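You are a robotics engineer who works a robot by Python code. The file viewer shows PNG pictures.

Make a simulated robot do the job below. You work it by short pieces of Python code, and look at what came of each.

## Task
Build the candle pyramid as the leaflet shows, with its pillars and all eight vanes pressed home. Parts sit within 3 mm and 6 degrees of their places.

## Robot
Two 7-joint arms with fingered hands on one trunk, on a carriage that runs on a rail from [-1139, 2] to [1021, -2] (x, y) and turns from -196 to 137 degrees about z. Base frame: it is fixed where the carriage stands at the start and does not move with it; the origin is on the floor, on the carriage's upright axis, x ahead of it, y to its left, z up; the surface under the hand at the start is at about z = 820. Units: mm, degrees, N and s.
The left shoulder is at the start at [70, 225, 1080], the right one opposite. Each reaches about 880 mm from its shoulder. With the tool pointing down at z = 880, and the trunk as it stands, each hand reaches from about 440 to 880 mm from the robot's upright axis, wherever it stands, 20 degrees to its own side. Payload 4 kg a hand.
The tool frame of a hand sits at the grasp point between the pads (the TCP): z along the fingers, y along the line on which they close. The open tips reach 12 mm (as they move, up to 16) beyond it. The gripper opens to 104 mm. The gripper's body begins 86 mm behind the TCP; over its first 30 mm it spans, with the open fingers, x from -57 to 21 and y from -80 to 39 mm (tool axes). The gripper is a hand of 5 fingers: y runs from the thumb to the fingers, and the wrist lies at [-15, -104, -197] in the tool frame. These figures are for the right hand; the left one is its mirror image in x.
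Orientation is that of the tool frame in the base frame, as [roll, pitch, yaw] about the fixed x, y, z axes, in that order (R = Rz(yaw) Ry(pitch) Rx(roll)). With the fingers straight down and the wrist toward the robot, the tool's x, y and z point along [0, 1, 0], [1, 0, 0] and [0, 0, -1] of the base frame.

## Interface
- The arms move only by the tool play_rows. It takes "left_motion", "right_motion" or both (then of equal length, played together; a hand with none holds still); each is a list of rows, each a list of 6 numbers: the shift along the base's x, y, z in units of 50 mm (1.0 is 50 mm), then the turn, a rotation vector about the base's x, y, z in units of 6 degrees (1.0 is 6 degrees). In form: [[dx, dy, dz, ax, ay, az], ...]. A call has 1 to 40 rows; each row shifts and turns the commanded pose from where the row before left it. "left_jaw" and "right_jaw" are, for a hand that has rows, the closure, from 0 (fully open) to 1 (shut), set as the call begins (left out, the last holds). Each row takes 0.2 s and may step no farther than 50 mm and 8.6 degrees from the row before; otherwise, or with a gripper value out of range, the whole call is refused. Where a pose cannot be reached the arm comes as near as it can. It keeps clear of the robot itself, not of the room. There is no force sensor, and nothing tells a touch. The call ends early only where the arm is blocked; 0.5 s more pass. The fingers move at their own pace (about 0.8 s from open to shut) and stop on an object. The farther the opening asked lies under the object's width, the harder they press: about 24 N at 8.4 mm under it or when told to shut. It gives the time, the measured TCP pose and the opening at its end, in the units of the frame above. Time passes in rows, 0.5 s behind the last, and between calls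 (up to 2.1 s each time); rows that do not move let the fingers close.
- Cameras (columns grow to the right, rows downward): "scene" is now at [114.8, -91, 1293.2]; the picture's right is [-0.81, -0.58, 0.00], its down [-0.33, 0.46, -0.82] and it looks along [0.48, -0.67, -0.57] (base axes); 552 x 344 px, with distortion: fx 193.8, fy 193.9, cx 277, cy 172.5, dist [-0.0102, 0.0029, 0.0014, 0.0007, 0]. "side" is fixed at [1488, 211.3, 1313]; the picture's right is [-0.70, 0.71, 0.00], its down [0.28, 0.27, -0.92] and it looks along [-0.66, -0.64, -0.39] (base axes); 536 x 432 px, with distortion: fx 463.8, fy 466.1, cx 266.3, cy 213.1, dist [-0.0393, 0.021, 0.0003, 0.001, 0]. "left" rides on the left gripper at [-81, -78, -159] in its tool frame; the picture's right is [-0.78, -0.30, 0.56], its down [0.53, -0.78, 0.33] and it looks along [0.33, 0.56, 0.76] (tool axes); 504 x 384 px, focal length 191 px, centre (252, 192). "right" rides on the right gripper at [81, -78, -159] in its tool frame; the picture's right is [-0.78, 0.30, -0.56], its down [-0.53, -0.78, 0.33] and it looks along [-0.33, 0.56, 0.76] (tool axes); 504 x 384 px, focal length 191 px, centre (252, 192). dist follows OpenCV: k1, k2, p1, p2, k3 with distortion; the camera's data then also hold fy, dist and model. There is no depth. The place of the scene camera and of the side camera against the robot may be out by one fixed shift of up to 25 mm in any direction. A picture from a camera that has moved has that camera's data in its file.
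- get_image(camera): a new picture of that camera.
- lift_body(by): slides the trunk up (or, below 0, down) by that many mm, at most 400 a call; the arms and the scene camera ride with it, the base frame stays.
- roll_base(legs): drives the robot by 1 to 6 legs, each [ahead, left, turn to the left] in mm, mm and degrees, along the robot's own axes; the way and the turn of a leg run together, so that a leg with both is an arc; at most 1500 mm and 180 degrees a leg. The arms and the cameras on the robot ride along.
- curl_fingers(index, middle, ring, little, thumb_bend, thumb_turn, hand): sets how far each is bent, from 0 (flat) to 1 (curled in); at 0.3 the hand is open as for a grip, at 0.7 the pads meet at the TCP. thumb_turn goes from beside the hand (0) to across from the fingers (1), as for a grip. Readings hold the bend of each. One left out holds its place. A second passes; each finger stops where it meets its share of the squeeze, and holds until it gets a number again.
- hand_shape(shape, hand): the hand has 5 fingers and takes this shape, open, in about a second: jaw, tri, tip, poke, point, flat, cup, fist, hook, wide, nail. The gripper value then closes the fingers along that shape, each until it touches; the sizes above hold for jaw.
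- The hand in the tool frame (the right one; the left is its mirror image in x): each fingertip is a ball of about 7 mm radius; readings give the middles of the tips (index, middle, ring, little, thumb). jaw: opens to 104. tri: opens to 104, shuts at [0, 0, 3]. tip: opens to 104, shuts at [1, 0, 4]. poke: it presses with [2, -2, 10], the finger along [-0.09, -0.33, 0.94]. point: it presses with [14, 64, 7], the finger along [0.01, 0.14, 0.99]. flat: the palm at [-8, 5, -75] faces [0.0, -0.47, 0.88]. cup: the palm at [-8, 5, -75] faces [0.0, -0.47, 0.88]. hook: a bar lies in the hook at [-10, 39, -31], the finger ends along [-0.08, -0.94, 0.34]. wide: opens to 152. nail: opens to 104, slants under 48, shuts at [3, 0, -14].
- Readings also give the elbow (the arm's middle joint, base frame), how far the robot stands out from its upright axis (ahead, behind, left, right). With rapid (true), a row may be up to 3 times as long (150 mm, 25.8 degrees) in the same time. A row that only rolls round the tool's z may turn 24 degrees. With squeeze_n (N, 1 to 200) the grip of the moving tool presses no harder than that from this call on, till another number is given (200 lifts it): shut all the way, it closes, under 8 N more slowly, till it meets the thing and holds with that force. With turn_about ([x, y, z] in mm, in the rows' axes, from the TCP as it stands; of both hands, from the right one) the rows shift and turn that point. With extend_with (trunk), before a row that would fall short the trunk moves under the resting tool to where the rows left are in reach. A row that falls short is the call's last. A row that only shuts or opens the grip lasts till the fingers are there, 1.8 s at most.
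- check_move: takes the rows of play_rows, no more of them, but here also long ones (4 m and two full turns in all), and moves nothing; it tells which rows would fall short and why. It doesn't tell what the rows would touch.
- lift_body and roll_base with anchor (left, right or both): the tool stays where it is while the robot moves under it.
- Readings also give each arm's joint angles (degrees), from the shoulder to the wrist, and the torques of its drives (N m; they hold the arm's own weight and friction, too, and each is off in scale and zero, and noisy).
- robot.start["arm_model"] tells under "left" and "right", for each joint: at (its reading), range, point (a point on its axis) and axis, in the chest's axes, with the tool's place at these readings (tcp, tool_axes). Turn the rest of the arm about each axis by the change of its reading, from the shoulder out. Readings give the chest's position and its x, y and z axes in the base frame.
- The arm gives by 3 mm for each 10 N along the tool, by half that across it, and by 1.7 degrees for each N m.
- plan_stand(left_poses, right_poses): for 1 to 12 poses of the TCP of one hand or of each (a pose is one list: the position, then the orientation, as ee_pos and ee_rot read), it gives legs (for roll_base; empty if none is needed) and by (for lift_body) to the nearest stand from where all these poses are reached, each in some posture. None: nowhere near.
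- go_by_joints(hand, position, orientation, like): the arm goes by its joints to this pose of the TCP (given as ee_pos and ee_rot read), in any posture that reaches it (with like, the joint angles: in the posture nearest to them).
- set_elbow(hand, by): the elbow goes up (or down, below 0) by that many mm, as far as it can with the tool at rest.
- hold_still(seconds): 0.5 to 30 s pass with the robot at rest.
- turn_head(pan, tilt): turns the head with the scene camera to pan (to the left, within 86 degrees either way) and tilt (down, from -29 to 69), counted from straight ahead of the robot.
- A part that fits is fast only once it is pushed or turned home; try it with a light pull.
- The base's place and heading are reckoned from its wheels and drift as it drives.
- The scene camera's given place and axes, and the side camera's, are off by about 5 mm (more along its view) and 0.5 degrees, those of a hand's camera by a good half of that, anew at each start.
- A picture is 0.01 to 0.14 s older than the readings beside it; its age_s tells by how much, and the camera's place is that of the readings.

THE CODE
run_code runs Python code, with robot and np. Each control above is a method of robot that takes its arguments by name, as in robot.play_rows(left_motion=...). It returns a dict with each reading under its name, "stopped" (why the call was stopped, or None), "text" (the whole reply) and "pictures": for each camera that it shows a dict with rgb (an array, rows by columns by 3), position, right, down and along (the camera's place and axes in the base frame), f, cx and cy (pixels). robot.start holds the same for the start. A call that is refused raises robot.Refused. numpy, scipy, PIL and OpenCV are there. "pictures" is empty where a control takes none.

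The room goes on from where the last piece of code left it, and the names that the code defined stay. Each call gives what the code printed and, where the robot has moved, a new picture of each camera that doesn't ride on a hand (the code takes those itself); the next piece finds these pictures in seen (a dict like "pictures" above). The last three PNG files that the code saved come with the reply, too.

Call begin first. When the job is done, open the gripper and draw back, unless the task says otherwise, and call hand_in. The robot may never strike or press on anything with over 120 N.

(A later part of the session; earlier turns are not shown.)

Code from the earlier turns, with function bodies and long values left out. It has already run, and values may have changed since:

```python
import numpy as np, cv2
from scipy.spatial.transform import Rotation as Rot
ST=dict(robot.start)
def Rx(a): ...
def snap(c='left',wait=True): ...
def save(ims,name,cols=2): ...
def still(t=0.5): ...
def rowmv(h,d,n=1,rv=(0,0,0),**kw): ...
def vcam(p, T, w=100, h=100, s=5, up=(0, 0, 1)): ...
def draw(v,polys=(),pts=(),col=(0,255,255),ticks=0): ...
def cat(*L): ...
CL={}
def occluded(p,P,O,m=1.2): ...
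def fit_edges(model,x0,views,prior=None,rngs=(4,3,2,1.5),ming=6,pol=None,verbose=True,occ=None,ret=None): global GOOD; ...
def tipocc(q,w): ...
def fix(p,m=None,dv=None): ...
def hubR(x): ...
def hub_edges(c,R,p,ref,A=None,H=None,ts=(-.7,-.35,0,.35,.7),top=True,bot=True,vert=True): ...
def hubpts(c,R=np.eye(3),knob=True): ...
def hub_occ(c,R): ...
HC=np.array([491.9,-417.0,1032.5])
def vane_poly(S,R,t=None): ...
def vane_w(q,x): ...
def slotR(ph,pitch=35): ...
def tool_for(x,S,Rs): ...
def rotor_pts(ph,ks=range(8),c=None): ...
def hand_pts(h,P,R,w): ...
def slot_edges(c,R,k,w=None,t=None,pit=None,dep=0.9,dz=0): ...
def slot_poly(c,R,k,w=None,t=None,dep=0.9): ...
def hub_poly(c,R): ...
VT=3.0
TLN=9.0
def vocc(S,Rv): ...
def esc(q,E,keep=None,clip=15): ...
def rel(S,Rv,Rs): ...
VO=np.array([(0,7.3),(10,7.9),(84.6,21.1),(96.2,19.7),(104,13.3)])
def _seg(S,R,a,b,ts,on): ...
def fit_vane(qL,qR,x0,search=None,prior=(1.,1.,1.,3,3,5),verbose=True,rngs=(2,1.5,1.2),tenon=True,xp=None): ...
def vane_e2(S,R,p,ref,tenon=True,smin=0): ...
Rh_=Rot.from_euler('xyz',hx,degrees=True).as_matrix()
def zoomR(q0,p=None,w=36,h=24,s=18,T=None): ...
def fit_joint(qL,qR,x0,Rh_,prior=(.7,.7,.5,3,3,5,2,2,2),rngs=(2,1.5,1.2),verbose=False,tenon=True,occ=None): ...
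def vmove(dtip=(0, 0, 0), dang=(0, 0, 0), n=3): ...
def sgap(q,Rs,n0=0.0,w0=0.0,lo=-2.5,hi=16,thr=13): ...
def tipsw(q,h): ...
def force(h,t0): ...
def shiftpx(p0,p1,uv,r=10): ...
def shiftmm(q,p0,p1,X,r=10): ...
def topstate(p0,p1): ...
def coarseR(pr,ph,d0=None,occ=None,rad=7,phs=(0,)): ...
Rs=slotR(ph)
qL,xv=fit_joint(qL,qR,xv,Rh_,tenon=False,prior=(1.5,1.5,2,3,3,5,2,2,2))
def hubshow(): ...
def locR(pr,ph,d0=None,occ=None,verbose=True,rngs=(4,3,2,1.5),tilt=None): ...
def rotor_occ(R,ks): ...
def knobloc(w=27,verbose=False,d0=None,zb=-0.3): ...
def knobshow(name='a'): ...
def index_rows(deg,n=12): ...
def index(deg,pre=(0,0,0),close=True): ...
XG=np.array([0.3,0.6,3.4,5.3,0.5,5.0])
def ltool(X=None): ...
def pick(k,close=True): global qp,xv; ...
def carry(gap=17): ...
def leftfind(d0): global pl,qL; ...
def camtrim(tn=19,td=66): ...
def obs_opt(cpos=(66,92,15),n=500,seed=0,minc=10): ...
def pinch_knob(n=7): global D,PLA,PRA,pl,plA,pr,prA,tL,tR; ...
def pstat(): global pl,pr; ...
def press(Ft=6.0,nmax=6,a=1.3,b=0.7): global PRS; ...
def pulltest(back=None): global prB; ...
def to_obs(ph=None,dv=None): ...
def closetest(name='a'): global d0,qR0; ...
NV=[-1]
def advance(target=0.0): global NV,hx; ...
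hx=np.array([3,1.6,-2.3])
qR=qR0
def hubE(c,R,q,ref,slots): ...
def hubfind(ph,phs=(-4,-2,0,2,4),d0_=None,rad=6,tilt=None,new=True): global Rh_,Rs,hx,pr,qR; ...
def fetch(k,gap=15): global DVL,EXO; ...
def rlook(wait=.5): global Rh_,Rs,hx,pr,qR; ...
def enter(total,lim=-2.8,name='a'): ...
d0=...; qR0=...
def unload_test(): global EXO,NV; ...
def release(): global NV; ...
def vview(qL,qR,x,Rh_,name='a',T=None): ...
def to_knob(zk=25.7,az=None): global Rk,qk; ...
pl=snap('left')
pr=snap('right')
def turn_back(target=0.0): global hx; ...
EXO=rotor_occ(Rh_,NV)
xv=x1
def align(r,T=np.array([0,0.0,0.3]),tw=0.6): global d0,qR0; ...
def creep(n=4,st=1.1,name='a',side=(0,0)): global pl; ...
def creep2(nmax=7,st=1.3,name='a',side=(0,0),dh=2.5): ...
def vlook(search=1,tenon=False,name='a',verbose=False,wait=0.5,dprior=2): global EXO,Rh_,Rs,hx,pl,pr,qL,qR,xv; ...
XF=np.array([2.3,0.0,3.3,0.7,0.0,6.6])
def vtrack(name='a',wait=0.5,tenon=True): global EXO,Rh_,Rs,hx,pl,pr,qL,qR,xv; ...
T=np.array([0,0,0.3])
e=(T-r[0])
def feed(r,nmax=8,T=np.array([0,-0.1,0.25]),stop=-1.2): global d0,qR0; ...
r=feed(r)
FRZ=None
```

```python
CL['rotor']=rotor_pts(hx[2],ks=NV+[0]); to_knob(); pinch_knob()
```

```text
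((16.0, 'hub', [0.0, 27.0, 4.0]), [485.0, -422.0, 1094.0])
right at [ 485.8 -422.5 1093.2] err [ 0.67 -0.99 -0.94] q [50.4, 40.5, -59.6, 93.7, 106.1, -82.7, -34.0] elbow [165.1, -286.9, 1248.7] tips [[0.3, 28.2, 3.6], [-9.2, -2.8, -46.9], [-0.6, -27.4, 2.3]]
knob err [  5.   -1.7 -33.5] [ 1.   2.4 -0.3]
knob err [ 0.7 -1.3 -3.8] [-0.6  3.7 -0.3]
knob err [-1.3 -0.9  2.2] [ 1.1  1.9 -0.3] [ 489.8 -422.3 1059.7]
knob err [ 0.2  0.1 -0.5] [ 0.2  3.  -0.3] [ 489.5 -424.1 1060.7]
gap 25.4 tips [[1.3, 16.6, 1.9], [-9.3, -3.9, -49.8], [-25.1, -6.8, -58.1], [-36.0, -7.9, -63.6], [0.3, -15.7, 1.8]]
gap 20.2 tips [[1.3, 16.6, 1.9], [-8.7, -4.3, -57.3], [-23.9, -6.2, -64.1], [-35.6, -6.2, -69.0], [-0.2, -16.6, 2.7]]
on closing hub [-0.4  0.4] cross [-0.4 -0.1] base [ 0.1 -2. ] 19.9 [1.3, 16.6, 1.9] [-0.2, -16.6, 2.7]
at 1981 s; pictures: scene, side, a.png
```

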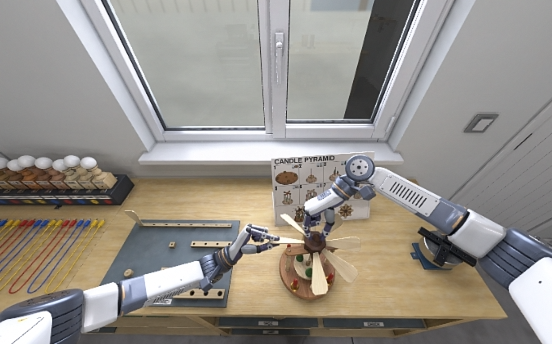

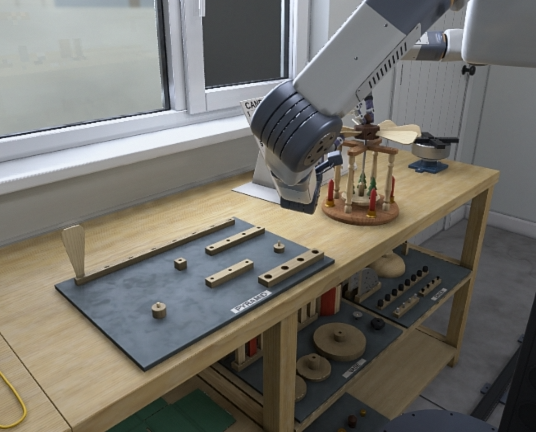

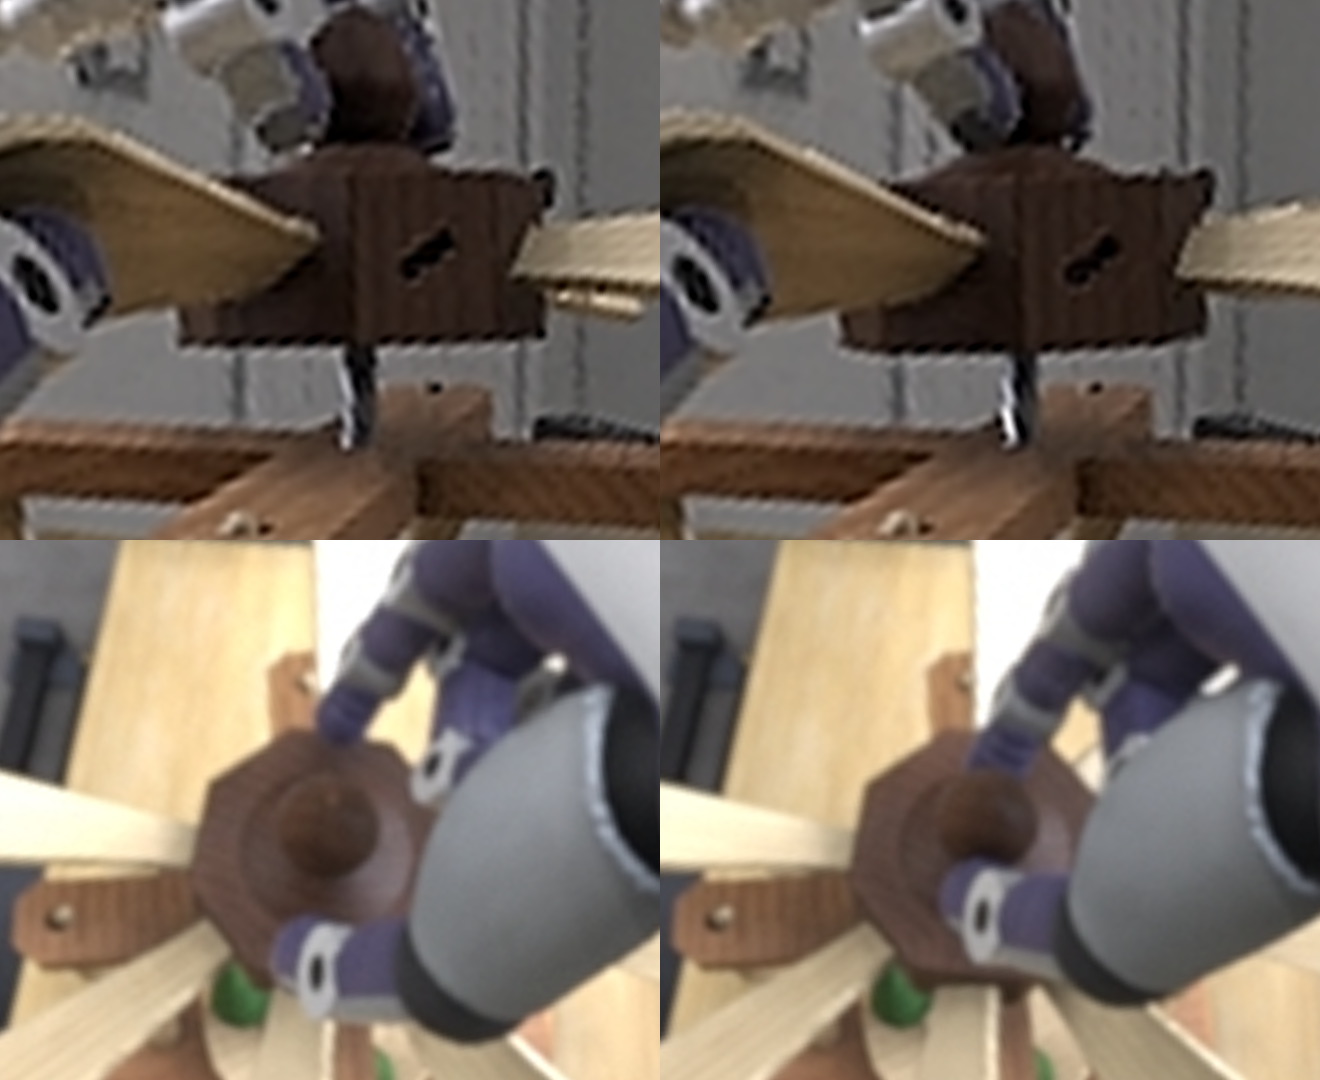

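```python
press(Ft=6.5)
```

```text
L [-0.7 -0.6  0. ] R [0. 0. 0.] FL [-1.4 -0.7 -0.6] FR [0.2 1.1 0.2] hub [-0.1  0. ] cross [-0.3 -0. ] base [ 0.1 -0.3] thumbR -16.6
L [-0.9 -0.9 -0.4] R [1.  1.  1.4] FL [-3.7 -0.6  0.5] FR [3.2 0.2 0.2] hub [-1.  -0.4] cross [-1.2  0.1] base [-1.3 -0. ] thumbR -16.6
L [-1.8 -1.3 -0.5] R [1.4 1.  0.9] FL [-4.1 -0.1  1.8] FR [ 3.9  1.  -0.6] hub [-1.3 -0.4] cross [-1.4  0.2] base [-1.6 -0.1] thumbR -15.8
L [-1.6 -1.2 -0.9] R [2.  1.9 0.6] FL [-5.2 -0.   1.2] FR [ 4.6 -0.1 -2.4] hub [-2.1 -0.5] cross [-2.1  0.3] base [-2.6 -0.4] thumbR -15.8
L [-5.   1.  -1.2] R [4.1 0.4 1.1] FL [-2.5  0.2  2.3] FR [ 3.4  0.2 -1.9] hub [-1.8 -0.8] cross [-2.6  0.5] base [-3.9 -0.7] thumbR -16.4
pressed (6.5, 3.5, np.float64(2.954265680858088)) peak 4.927705279962169
at 1989 s; pictures: scene, side, a.png
```

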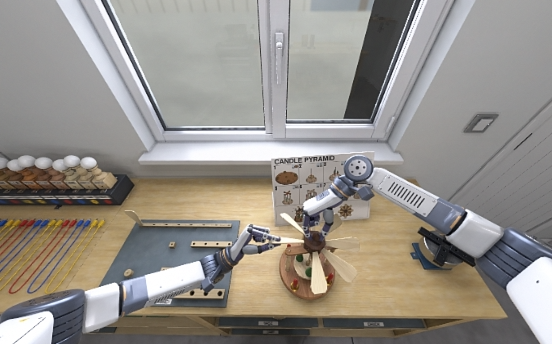

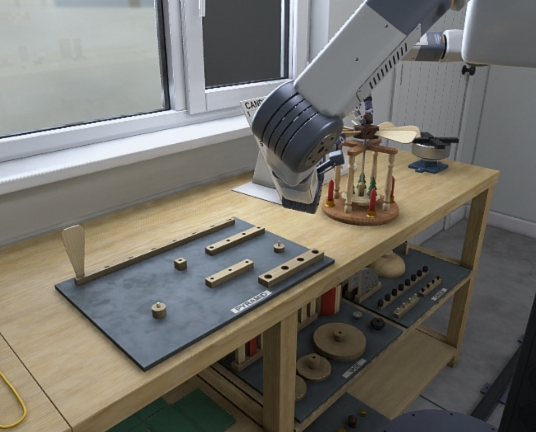

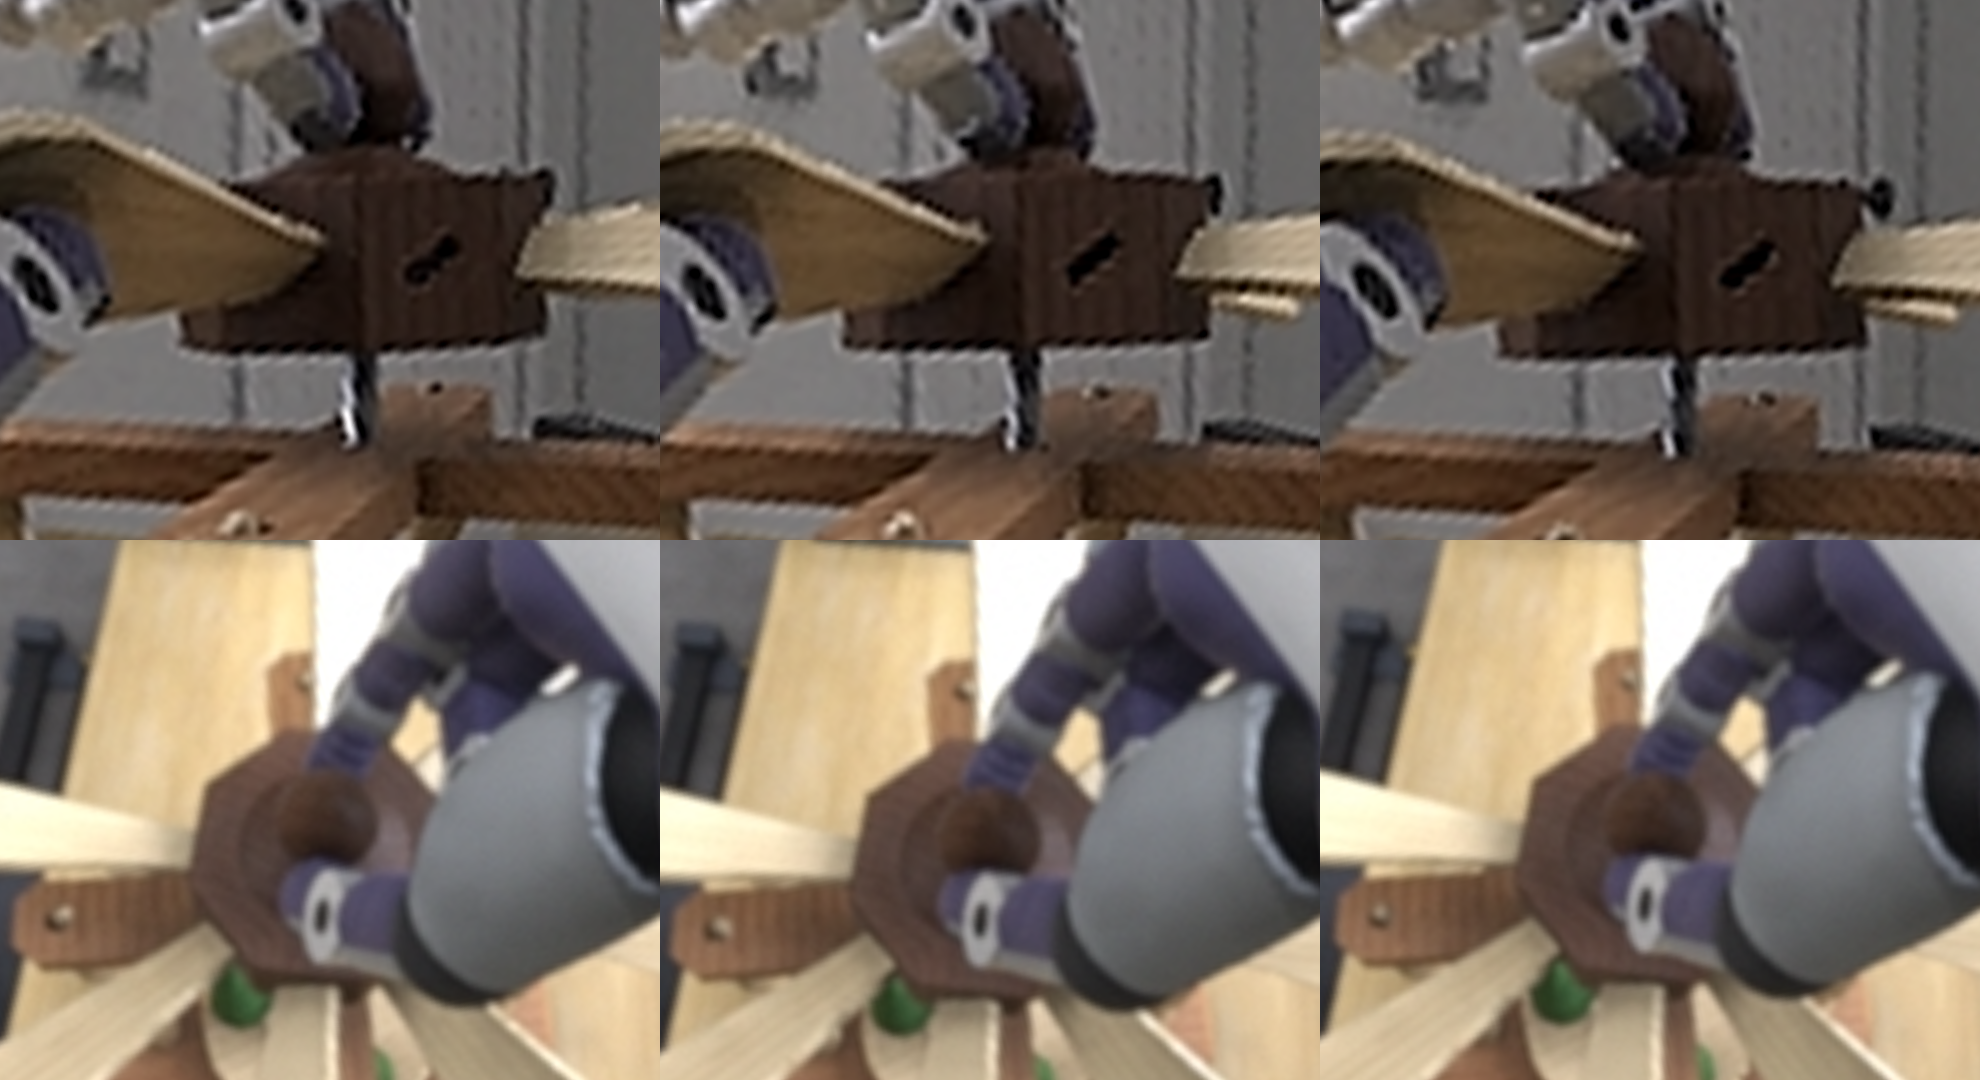

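```python
unload_test()
```

```text
gap 41.3 tips [[0.1, 28.0, 3.4], [-9.5, -3.6, -47.0], [-24.9, -6.5, -57.3], [-36.8, -7.9, -61.3], [-0.2, -29.2, 2.9]]
((19.3, 'rotor', [0.0, -28.0, 2.0]), [490.0, -424.0, 1068.0])
right at [ 465.6 -512.1 1135.3] err [-0.87  0.3   0.3 ] q [51.7, 29.4, -85.9, 122.2, -18.0, -107.5, 34.5] elbow [220.6, -312.6, 1218.6] tips [[0.1, 28.0, 3.4], [-9.5, -3.6, -47.0], [-0.2, -29.2, 2.9]]
hub [ 3.9 -3.7 -1.4] dv [1.3 6.1 1.1] [(np.float64(21.3), np.float64(-1.4)), (np.float64(21.3), np.float64(-1.4)), (np.float64(21.3), np.float64(-1.4))]
hub moved [0.1  0.02 0.04] [ 3.9 -3.8 -1.1] L [ 601.4 -422.4 1041. ] gap [(0.5, 30)]
hub [ 3.9 -4.1 -1.5] dv [-0.1  6.3  1.1] [(np.float64(22.0), np.float64(-1.5)), (np.float64(21.7), np.float64(-2.1)), (np.float64(21.7), np.float64(-2.1))]
hub moved [ 1.42 -0.21 -0.03] [ 3.9 -4.1 -1.5] L [ 601.6 -422.6 1042.3] gap [(0.7, 31)]
hub moved [ 2.64 -0.08  0.05] [ 4.  -3.7 -2.1] L [ 603.3 -423.5 1041.1] gap [(0.4, 32)]
hub moved [ 3.25  0.05 -0.04] [ 3.8 -3.3 -1.9] L [ 603.4 -424.3 1042.6] gap [(0.6, 32)]
hub moved [3.42 0.13 0.07] [ 3.9 -3.3 -1.8] L [ 603.  -423.1 1042.2] gap [(0.5, 32)]
hub [ 4.1 -3.9 -1.6] dv [1.3 6.4 1.2] [(np.float64(21.7), np.float64(-1.6)), (np.float64(21.7), np.float64(-1.6)), (np.float64(21.7), np.float64(-1.6))]
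hub moved [-0.01 -0.34 -0.11] [ 4.1 -3.9 -1.6] L [ 599.5 -422.5 1041.9] gap [(0.5, 37)]
at 2006 s; pictures: scene, side, a.png
```

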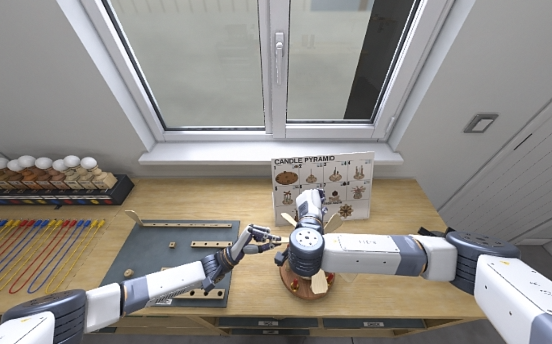

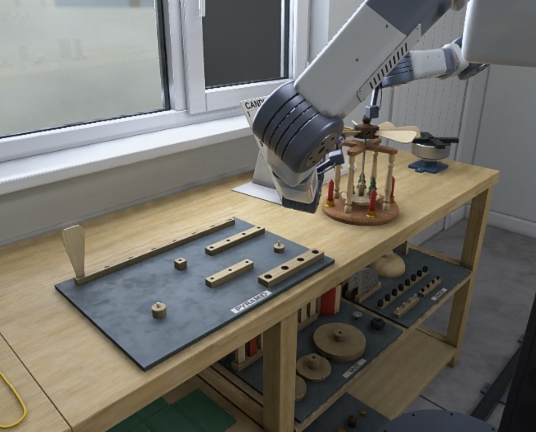

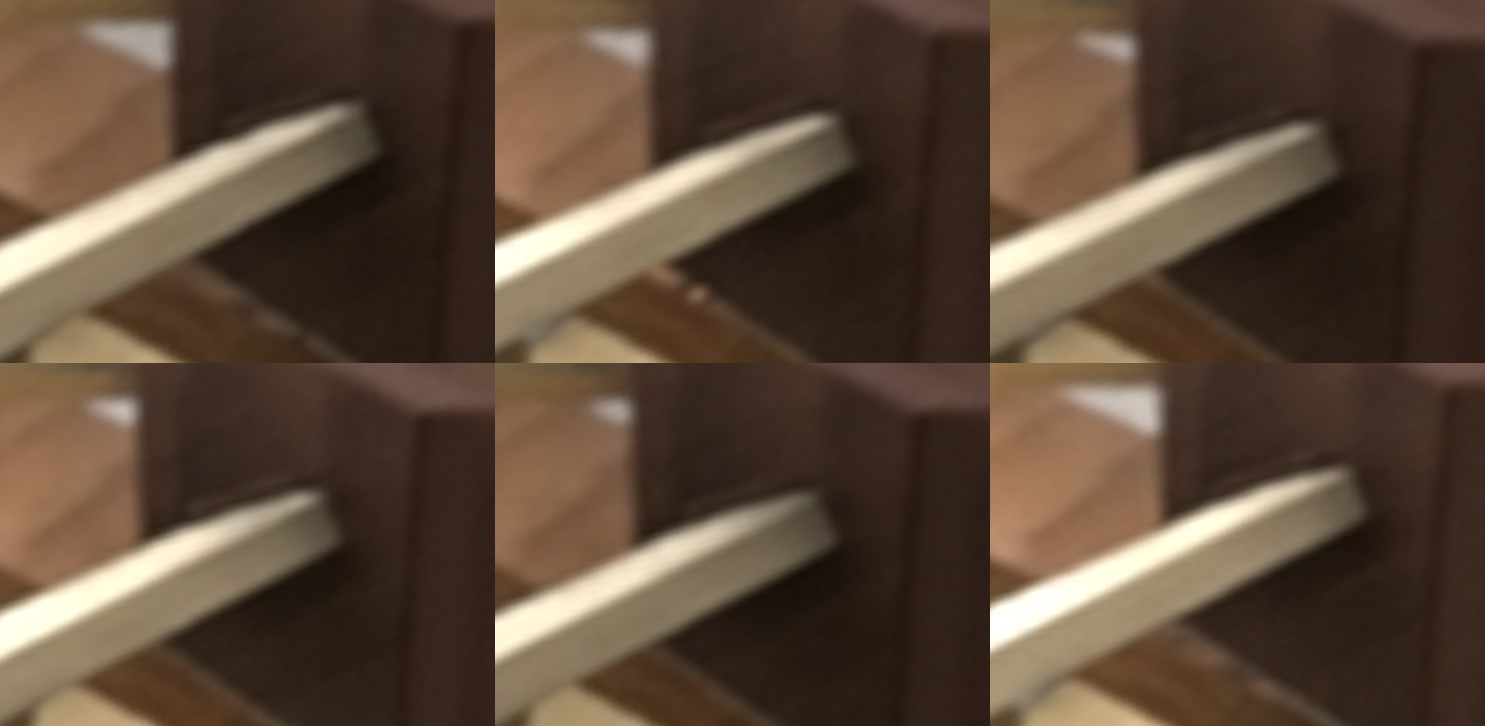

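```python
release(); print(NV); advance(0.0); print(NV,ST['right_joint angles'])
```

```text
gap 22.4 tips [[0.2, 19.1, 4.9], [8.4, -4.6, -49.8], [24.8, -5.9, -56.9], [36.3, -8.0, -61.2], [-0.2, -20.0, 2.6]]
hub [ 3.9 -3.4 -1.7] dv [1.  6.5 1.2] [(np.float64(21.7), np.float64(-1.7)), (np.float64(21.7), np.float64(-1.7)), (np.float64(21.7), np.float64(-1.7))]
[-6, -5, -4, -3, -2, -1, 0]
((17.4, 'hub', [0.0, 27.0, 4.0]), [487.0, -424.0, 1094.0])
right at [ 488.6 -423.1 1093.2] err [ 1.81  1.35 -0.92] q [51.7, 39.7, -60.9, 92.6, 106.7, -83.3, -34.8] elbow [168.4, -291.1, 1249.8] tips [[-0.4, 28.2, 3.9], [-9.0, -3.9, -46.3], [-0.1, -28.4, 2.4]]
knob err [  2.2  -2.3 -31.6] [ 1.5  4.2 -0.3]
knob err [ 0.8 -0.2 -4.5] [-0.   3.7 -0.3]
knob err [-0.2  0.9  0.4] [ 1.   5.  -0.3] [ 491.1 -426.7 1061.3]
gap 22.9 tips [[1.2, 20.0, 4.0], [-9.0, -3.9, -46.3], [-24.3, -7.1, -55.8], [-36.6, -8.3, -62.7], [-0.2, -20.6, 3.0]]
gap 13.4 tips [[0.4, 14.1, 4.6], [-7.6, -3.2, -52.1], [-25.2, -7.0, -59.7], [-35.7, -8.3, -65.6], [1.1, -15.9, 3.2]]
indexed [-1.8  0.7 -1.3] [0.4, 14.1, 4.7] [1.3, -15.2, 2.6]
gap 38.4 tips [[0.0, 27.3, 4.6], [-9.2, -4.0, -47.2], [-25.2, -7.2, -56.4], [-35.7, -7.7, -62.4], [0.7, -28.1, 2.3]]
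((18.5, 'rotor', [0.0, -28.0, 2.0]), [490.0, -426.0, 1066.0])
right at [ 474.3 -516.7 1135.6] err [ 1.41 -0.46  0.6 ] q [54.5, 29.7, -88.1, 122.5, -15.8, -105.4, 35.2] elbow [219.9, -320.8, 1232.4] tips [[0.0, 27.3, 4.6], [-9.2, -4.0, -47.2], [0.7, -28.1, 2.3]]
hub [ 3.1 -2.5 -1.9] dv [1.2 5.5 1.5] [(np.float64(23.1), np.float64(-1.9)), (np.float64(22.7), np.float64(-0.7)), (np.float64(22.7), np.float64(-0.7))]
[-7, -6, -5, -4, -3, -2, -1] [51.4, 29.9, -91.4, 118.2, -19.6, -101.9, 39.5]
at 2035 s; pictures: scene, side, a.png
```

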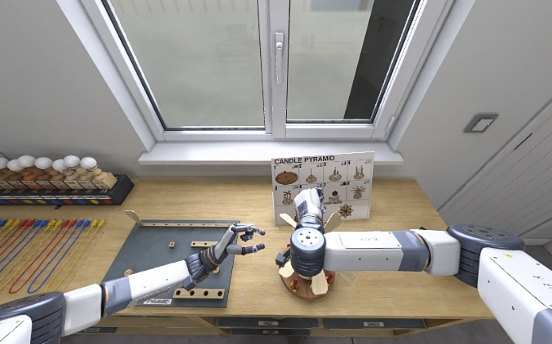

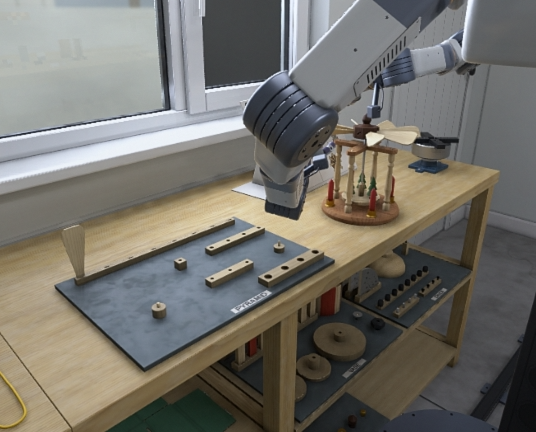

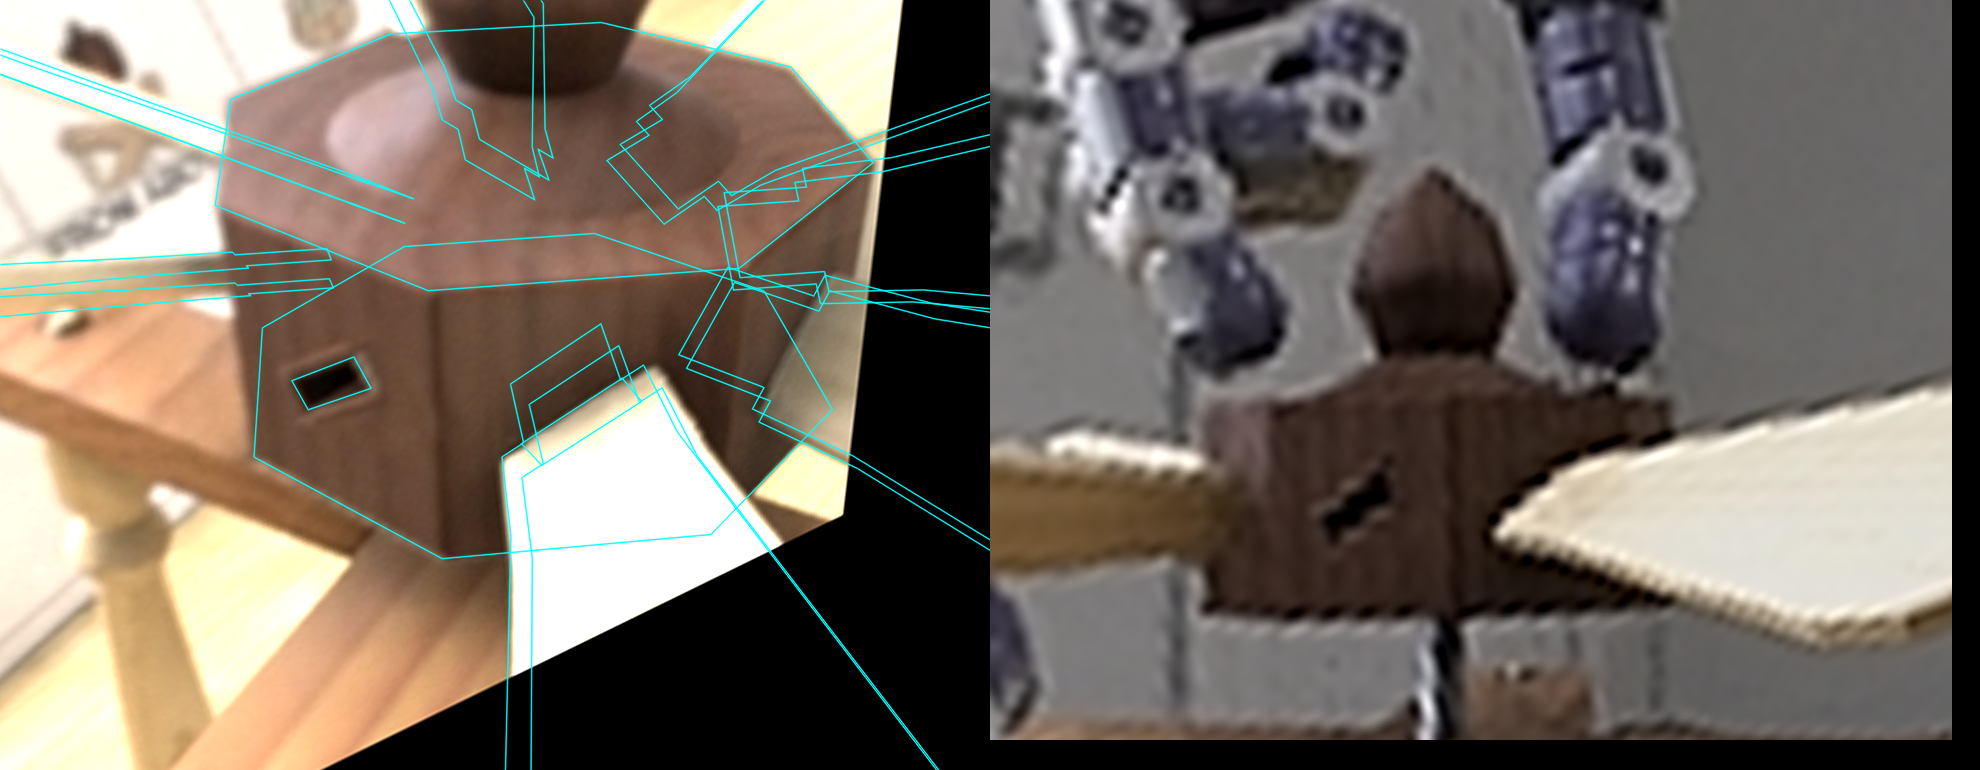

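```python
def nb_edges(c,R):
    Rv=R@slotR(45); S=c+Rv[:,0]*30; h=VT/2
    return cat(_seg(S,Rv,(0,VO[0,1],h),(10,VO[1,1],h),(.2,.5,.8),[0,1,0]),_seg(S,Rv,(10,VO[1,1],h),(84.6,VO[2,1],h),(.03,.08,.13,.18),[0,1,0]),
               _seg(S,Rv,(0,-VO[0,1],-h),(10,-VO[1,1],-h),(.2,.5,.8),[0,-1,0]),_seg(S,Rv,(10,-VO[1,1],-h),(84.6,-VO[2,1],-h),(.03,.08,.13,.18),[0,-1,0]),
               _seg(S,Rv,(0,-VO[0,1],h),(0,VO[0,1],h),(.15,.3,.45,.6,.75,.9),[-1,0,0]))
def hubL(q,O):
    href=(HC,Rh_); k=~occluded(q,hub_edges(HC,Rh_,q,href)[0],O)
    return lambda c: cat(tuple(a[k] for a in hub_edges(c,Rh_,q,href)),nb_edges(c,Rh_))
def leftfind(d0,rad=7,st=.7,x=None):
    global pl,qL
    pl=snap('left'); q=fix(pl,dv=np.r_[d0,0,0,0]); O=np.r_[vocc(*vane_w(q,xv if x is None else x))+[0,0,0,rad*.4],hub_occ(HC,Rh_),tipocc(q,7.5),EXO]
    E=hubL(q,O)(HC); k=np.ones(len(E[0]),bool)
    a=HC-q['position']; a/=np.linalg.norm(a); u=np.cross(a,[0,0,1]); u/=np.linalg.norm(u); v=np.cross(a,u)
    b=max((esc(q,(E[0]+u*i+v*j,E[1]+u*i+v*j,E[2]+u*i+v*j),k,clip=25),i,j) for i in np.arange(-rad,rad+.1,st) for j in np.arange(-rad,rad+.1,st))
    qL=fix(pl,dv=np.r_[d0-u*b[1]-v*b[2],0,0,0])
def fit_joint(qL,qR,x0,Rh_,prior=(.7,.7,.5,3,3,5,2,2,2),rngs=(2,1.5,1.2),verbose=False,tenon=True,occ=None):
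    ref=vane_w(qL,x0); O=tipocc(qL,7.5); hm=hubL(qL,np.r_[vocc(*ref),hub_occ(HC,Rh_),EXO])
    def m(y,p):
        S,R=vane_w(qL,y[:6])
        if p['cam']=='left': return cat(vane_e2(S,R,p,ref,tenon),hm(HC-y[6:]))
        return vane_e2(S+y[6:],R,p,ref,tenon)
    y=fit_edges(m,np.r_[x0,0,0,0],[qL,qR],prior=prior,rngs=rngs,occ=O,verbose=verbose)
    d=qL['dv'].copy(); d[:3]+=y[6:]; return fix(qL['raw'],dv=d),y[:6]
def vview(qL,qR,x,Rh_,name='a',T=None):
    S,Rv=vane_w(qL,x); S0=HC+Rh_[:,0]*30; g=max(0,(S-S0)@Rh_[:,0]-TLN); R1=Rh_@slotR(45)
    v1=vcam(qL,S0+Rh_[:,0]*(12+g),100,55,6.57); w=33+g*1.2; v2=vcam(qR,S0+Rh_[:,0]*(7+g/2),w,w*.555,657/w)
    pol_=hub_poly(HC,Rh_)[:2]+[slot_poly(HC,Rh_,0,dep=0)]+vane_poly(S,Rv)
    save([draw(v1,pol_+vane_poly(HC+R1[:,0]*30,R1)),v2['rgb'],draw(v2,pol_)],name,cols=3)
sols=[locR(pr,ph,d0=qR['dv'],occ=rotor_occ(Rh_,NV),verbose=False,rngs=(1.2,1.0),tilt=hx[:2]) for ph in(-1.9,-0.5)]
print([(h.round(1),q['dv'][:3].round(1)) for q,h in sols])
FRZ=((sols[0][1]+sols[1][1])/2,(sols[0][0]['dv']+sols[1][0]['dv'])/2); hx=FRZ[0].copy(); qR=fix(pr,dv=FRZ[1]); Rh_=hubR(np.r_[0,0,0,hx]); Rs=Rh_@Rx(35)
CL['rotor']=rotor_pts(hx[2],ks=NV); CL['hub']=hubpts(HC,Rh_)
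pick(8)
```

```text
[(array([ 3.1, -2.4, -2. ]), array([1.2, 5.5, 1.6])), (array([ 3. , -2.6, -0.3]), array([1.2, 5.5, 1.6]))]
((72.6, 'cross', [-0.0, -19.0, 2.0]), [651.0, -424.0, 1046.0]) (68.7, 'vanes', 1, array([1182., -585., 1008.]))
left at [1183.4 -587.1  966.9] err [ 1.29 -2.19  0.87] q [22.1, 51.1, -14.5, 57.6, 66.4, -40.5, -18.6] elbow [1081.9, -166.0, 1220.1] tips [[-0.8, 17.3, 4.6], [8.8, -3.5, -47.1], [-0.2, -20.0, 2.6]]
loc: too few 0
hover [ -1.1   1.4 -39.1] [0. 0. 0.]
loc: too few 0
down [ 1.4  0.2 -1.2]
loc: too few 0
trim [0.5 0.9 0.7]
gap 10.1 tips [[-0.4, 8.4, 2.8], [8.8, -3.5, -47.1], [24.8, -6.6, -55.7], [36.3, -8.0, -61.2], [0.6, -10.3, 2.0]]
gap 4.0 tips [[-1.8, 6.4, 2.9], [8.3, -4.5, -51.7], [24.2, -7.5, -60.1], [35.8, -8.1, -66.4], [-0.6, -6.8, 1.9]]
at 2050 s; pictures: scene, side, a.png
```

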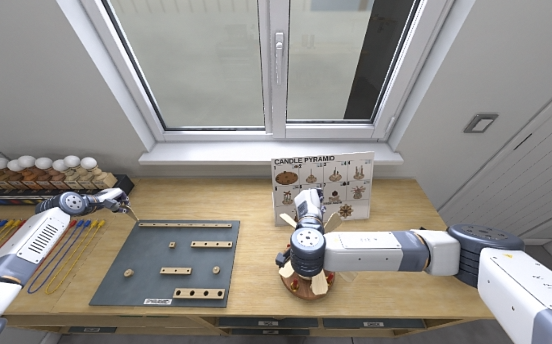

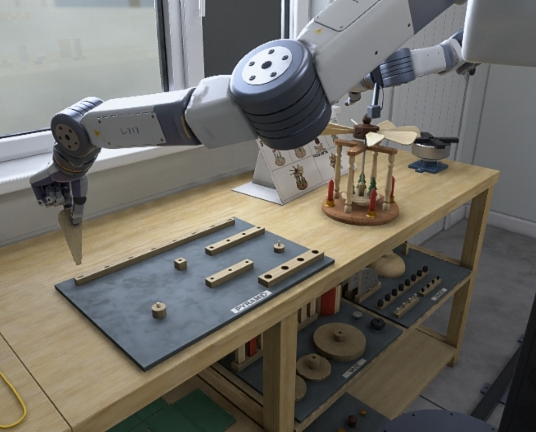

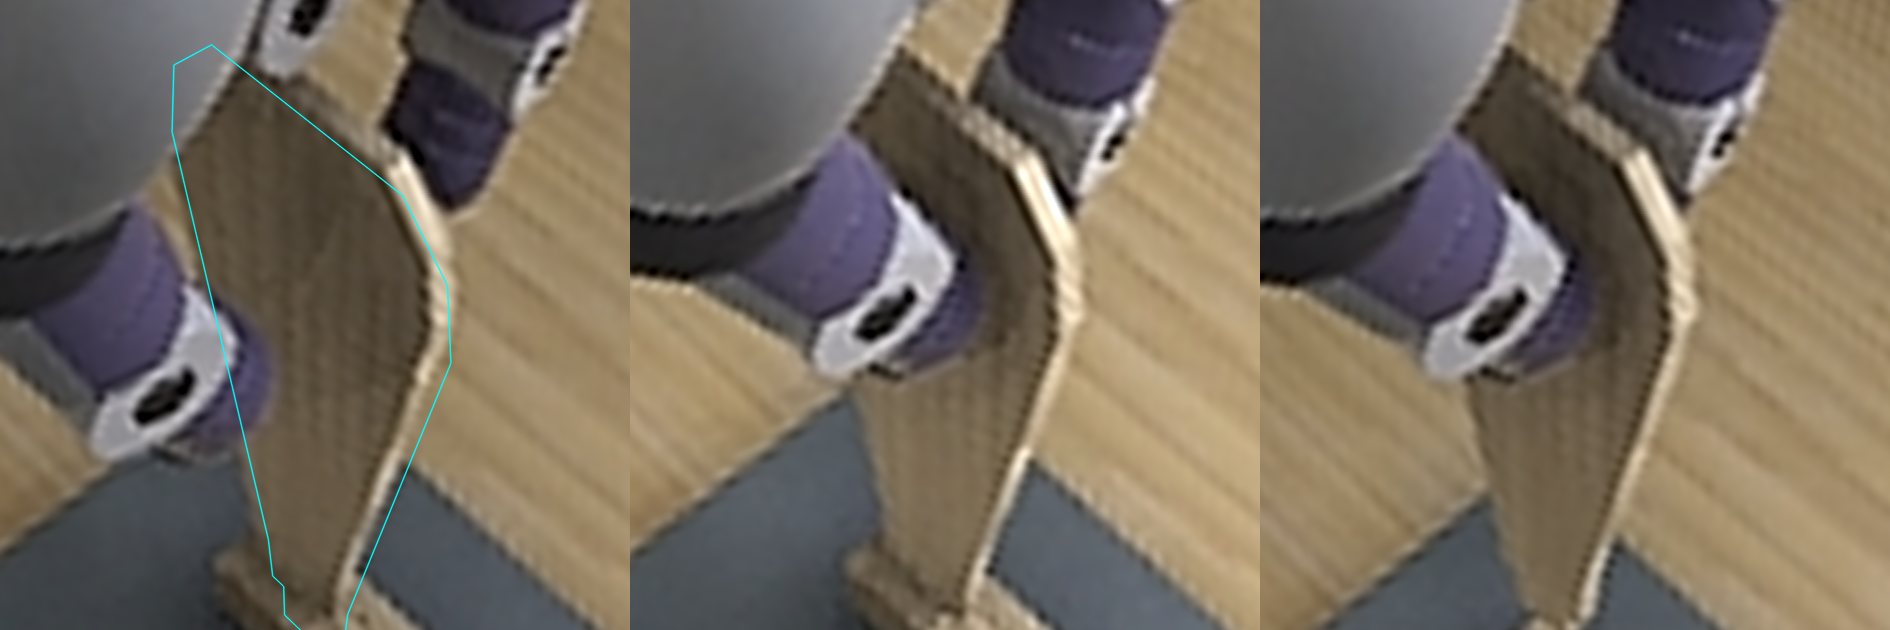

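```python
DVL=qR['dv'][:3]*[1,1,0]+[-1,-1.5,-1]
Pw,Rw=tool_for(xv,HC-DVL+Rs[:,0]*(30-6),Rs); cam=Pw+Rw@[-81,-78,-159]
V1=rotor_occ(Rh_,[1])[1:,:3]-DVL; print('cam',cam.round(0),'dist to vane+1',np.linalg.norm(V1-cam,axis=1).min().round(1))
H=hand_pts('left',Pw,Rw,7); print('hand to rotor',min(np.min(np.linalg.norm(H[:,:3]-p,axis=1)-H[:,3]) for p in np.r_[V1,rotor_occ(Rh_,[-1])[1:,:3]-DVL]).round(1))
carry(17); EXO=rotor_occ(Rh_,NV); leftfind(DVL); print(qL['dv'])
x1=fit_vane(qL,qR,XG,search=(np.arange(-6,6.1,.5),np.arange(-4,4.1,1.0),[-6,-3,0,3,6]),tenon=True,verbose=True,prior=(1.5,1,1,3,3,5))
qL,xv=fit_joint(qL,qR,x1,Rh_,prior=(1,.7,.5,3,3,5,2,2,2)); r=rel(*vane_w(qL,xv),Rs); print(r,xv.round(1),qL['dv'].round(1)); vview(qL,qR,xv,Rh_,'a')
```

```text
cam [ 755. -305. 1031.] dist to vane+1 162.7
hand to rotor 50.3
((15.0, 'hub', [1.0, -7.0, 90.0]), [632.0, -423.0, 1039.0]) (35.8, 'hub', 6, array([ 632., -423., 1039.]))
left at [ 631.4 -424.6 1037.6] err [-0.53 -1.57 -1.57] q [23.9, 35.7, -76.7, 75.1, 30.1, 65.7, 59.6] elbow [1004.4, -189.9, 1145.8] tips [[-1.8, 6.4, 2.9], [9.1, -1.9, -59.1], [-0.6, -6.8, 1.9]]
[-0.32  5.31 -1.    0.    0.    0.  ]
[[690.7, 0.5, 3.0, 6.0], [678.5, 0.5, 4.0, 3.0], [669.0, 2.0, 0.0, 6.0]]
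fit [ 2.78  1.76  4.01  6.4   1.65 13.46] sd [0.14 0.06 0.17 0.07 0.24 0.17] ['27/42 med 0.35', '31/49 med 0.52']
(array([16.25, -5.77, -1.46]), array([-8.5, -1.1,  1.7])) [ 2.7  2.2  3.5  6.5  1.9 13.6] [-1.2  5.4 -1.4  0.   0.   0. ]
at 2059 s; pictures: scene, side, a.png
```

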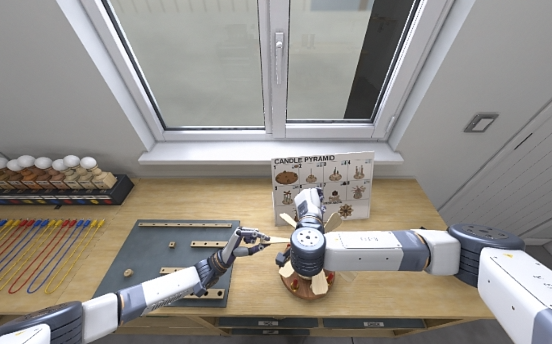

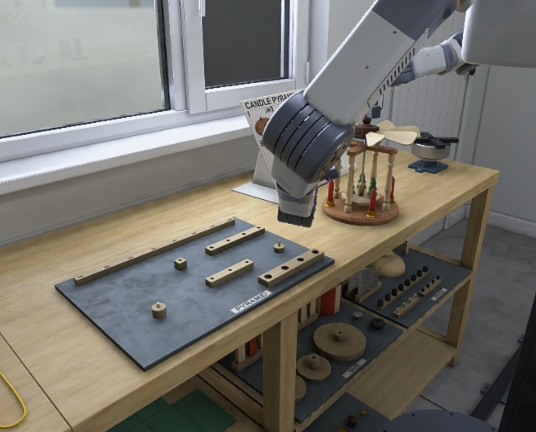

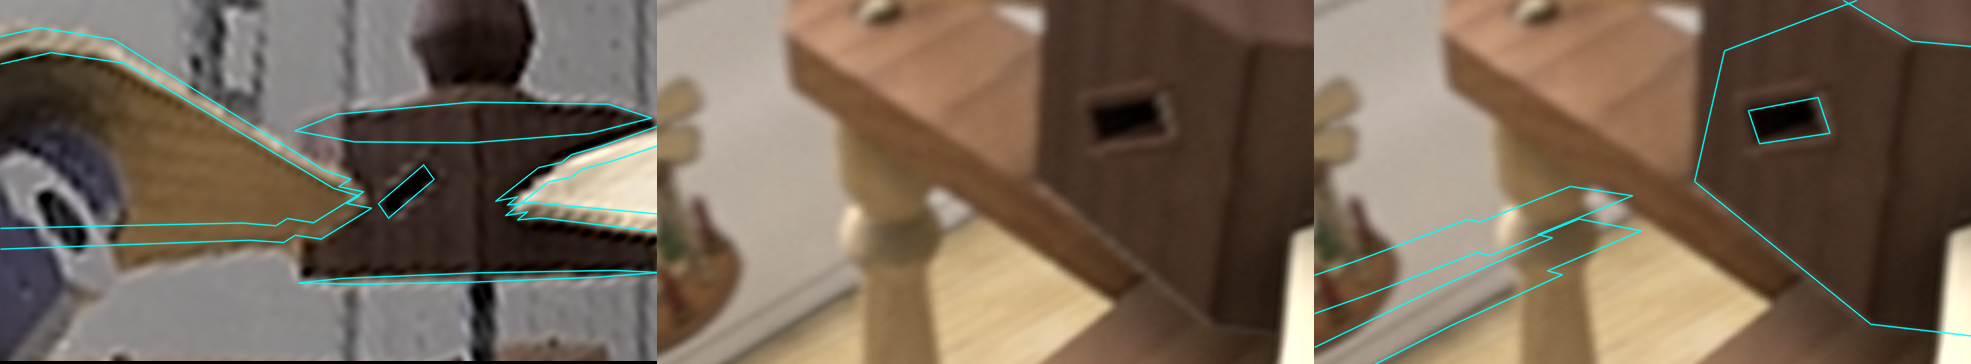

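```python
pr=snap('right'); q_,h_=locR(pr,hx[2],d0=qR['dv'],occ=np.r_[vocc(*vane_w(qL,XG)),EXO],verbose=False); print(h_.round(1),q_['dv'].round(1)); qR=fix(pr,dv=FRZ[1])
xv=XG.copy(); leftfind(DVL)
x1=fit_vane(qL,qR,XG,search=(np.arange(-6,6.1,.5),np.arange(-4,4.1,1.0),[-6,-3,0,3,6]),tenon=True,verbose=True,prior=(1.5,1,1,3,3,5))
qL,xv=fit_joint(qL,qR,x1,Rh_,prior=(1,.7,.5,3,3,5,2,2,2)); r=rel(*vane_w(qL,xv),Rs); print(r,xv.round(1),qL['dv'].round(1)); vview(qL,qR,xv,Rh_,'a')
S,Rv=vane_w(qL,xv); v1=vcam(qL,S+Rv[:,0]*25,100,55,9.5); v1['rgb']=np.clip(v1['rgb']*1.6,0,255).astype(np.uint8); v2=vcam(qR,S+Rv[:,0]*5,60,33,15.8)
save([v1['rgb'],draw(v1,vane_poly(S,Rv)),v2['rgb'],draw(v2,vane_poly(S,Rv))],'b',cols=2)
```

```text
[ 3.  -2.4 -2. ] [1.1 5.4 1.5 0.  0.  0. ]
[[843.3, -0.5, 4.0, 3.0], [806.0, -1.0, 4.0, 3.0], [797.3, -0.5, 3.0, 3.0]]
fit [4.29 1.89 4.16 6.1  1.22 7.02] sd [0.12 0.04 0.14 0.05 0.2  0.07] ['27/42 med 0.18', '48/49 med 0.18']
(array([16.3 , -5.8 , -1.62]), array([-1.8, -0.9,  0.7])) [4.4 2.  3.9 6.2 1.2 6.8] [-0.6  5.5 -1.5  0.   0.   0. ]
at 2059 s; pictures: a.png, b.png
```

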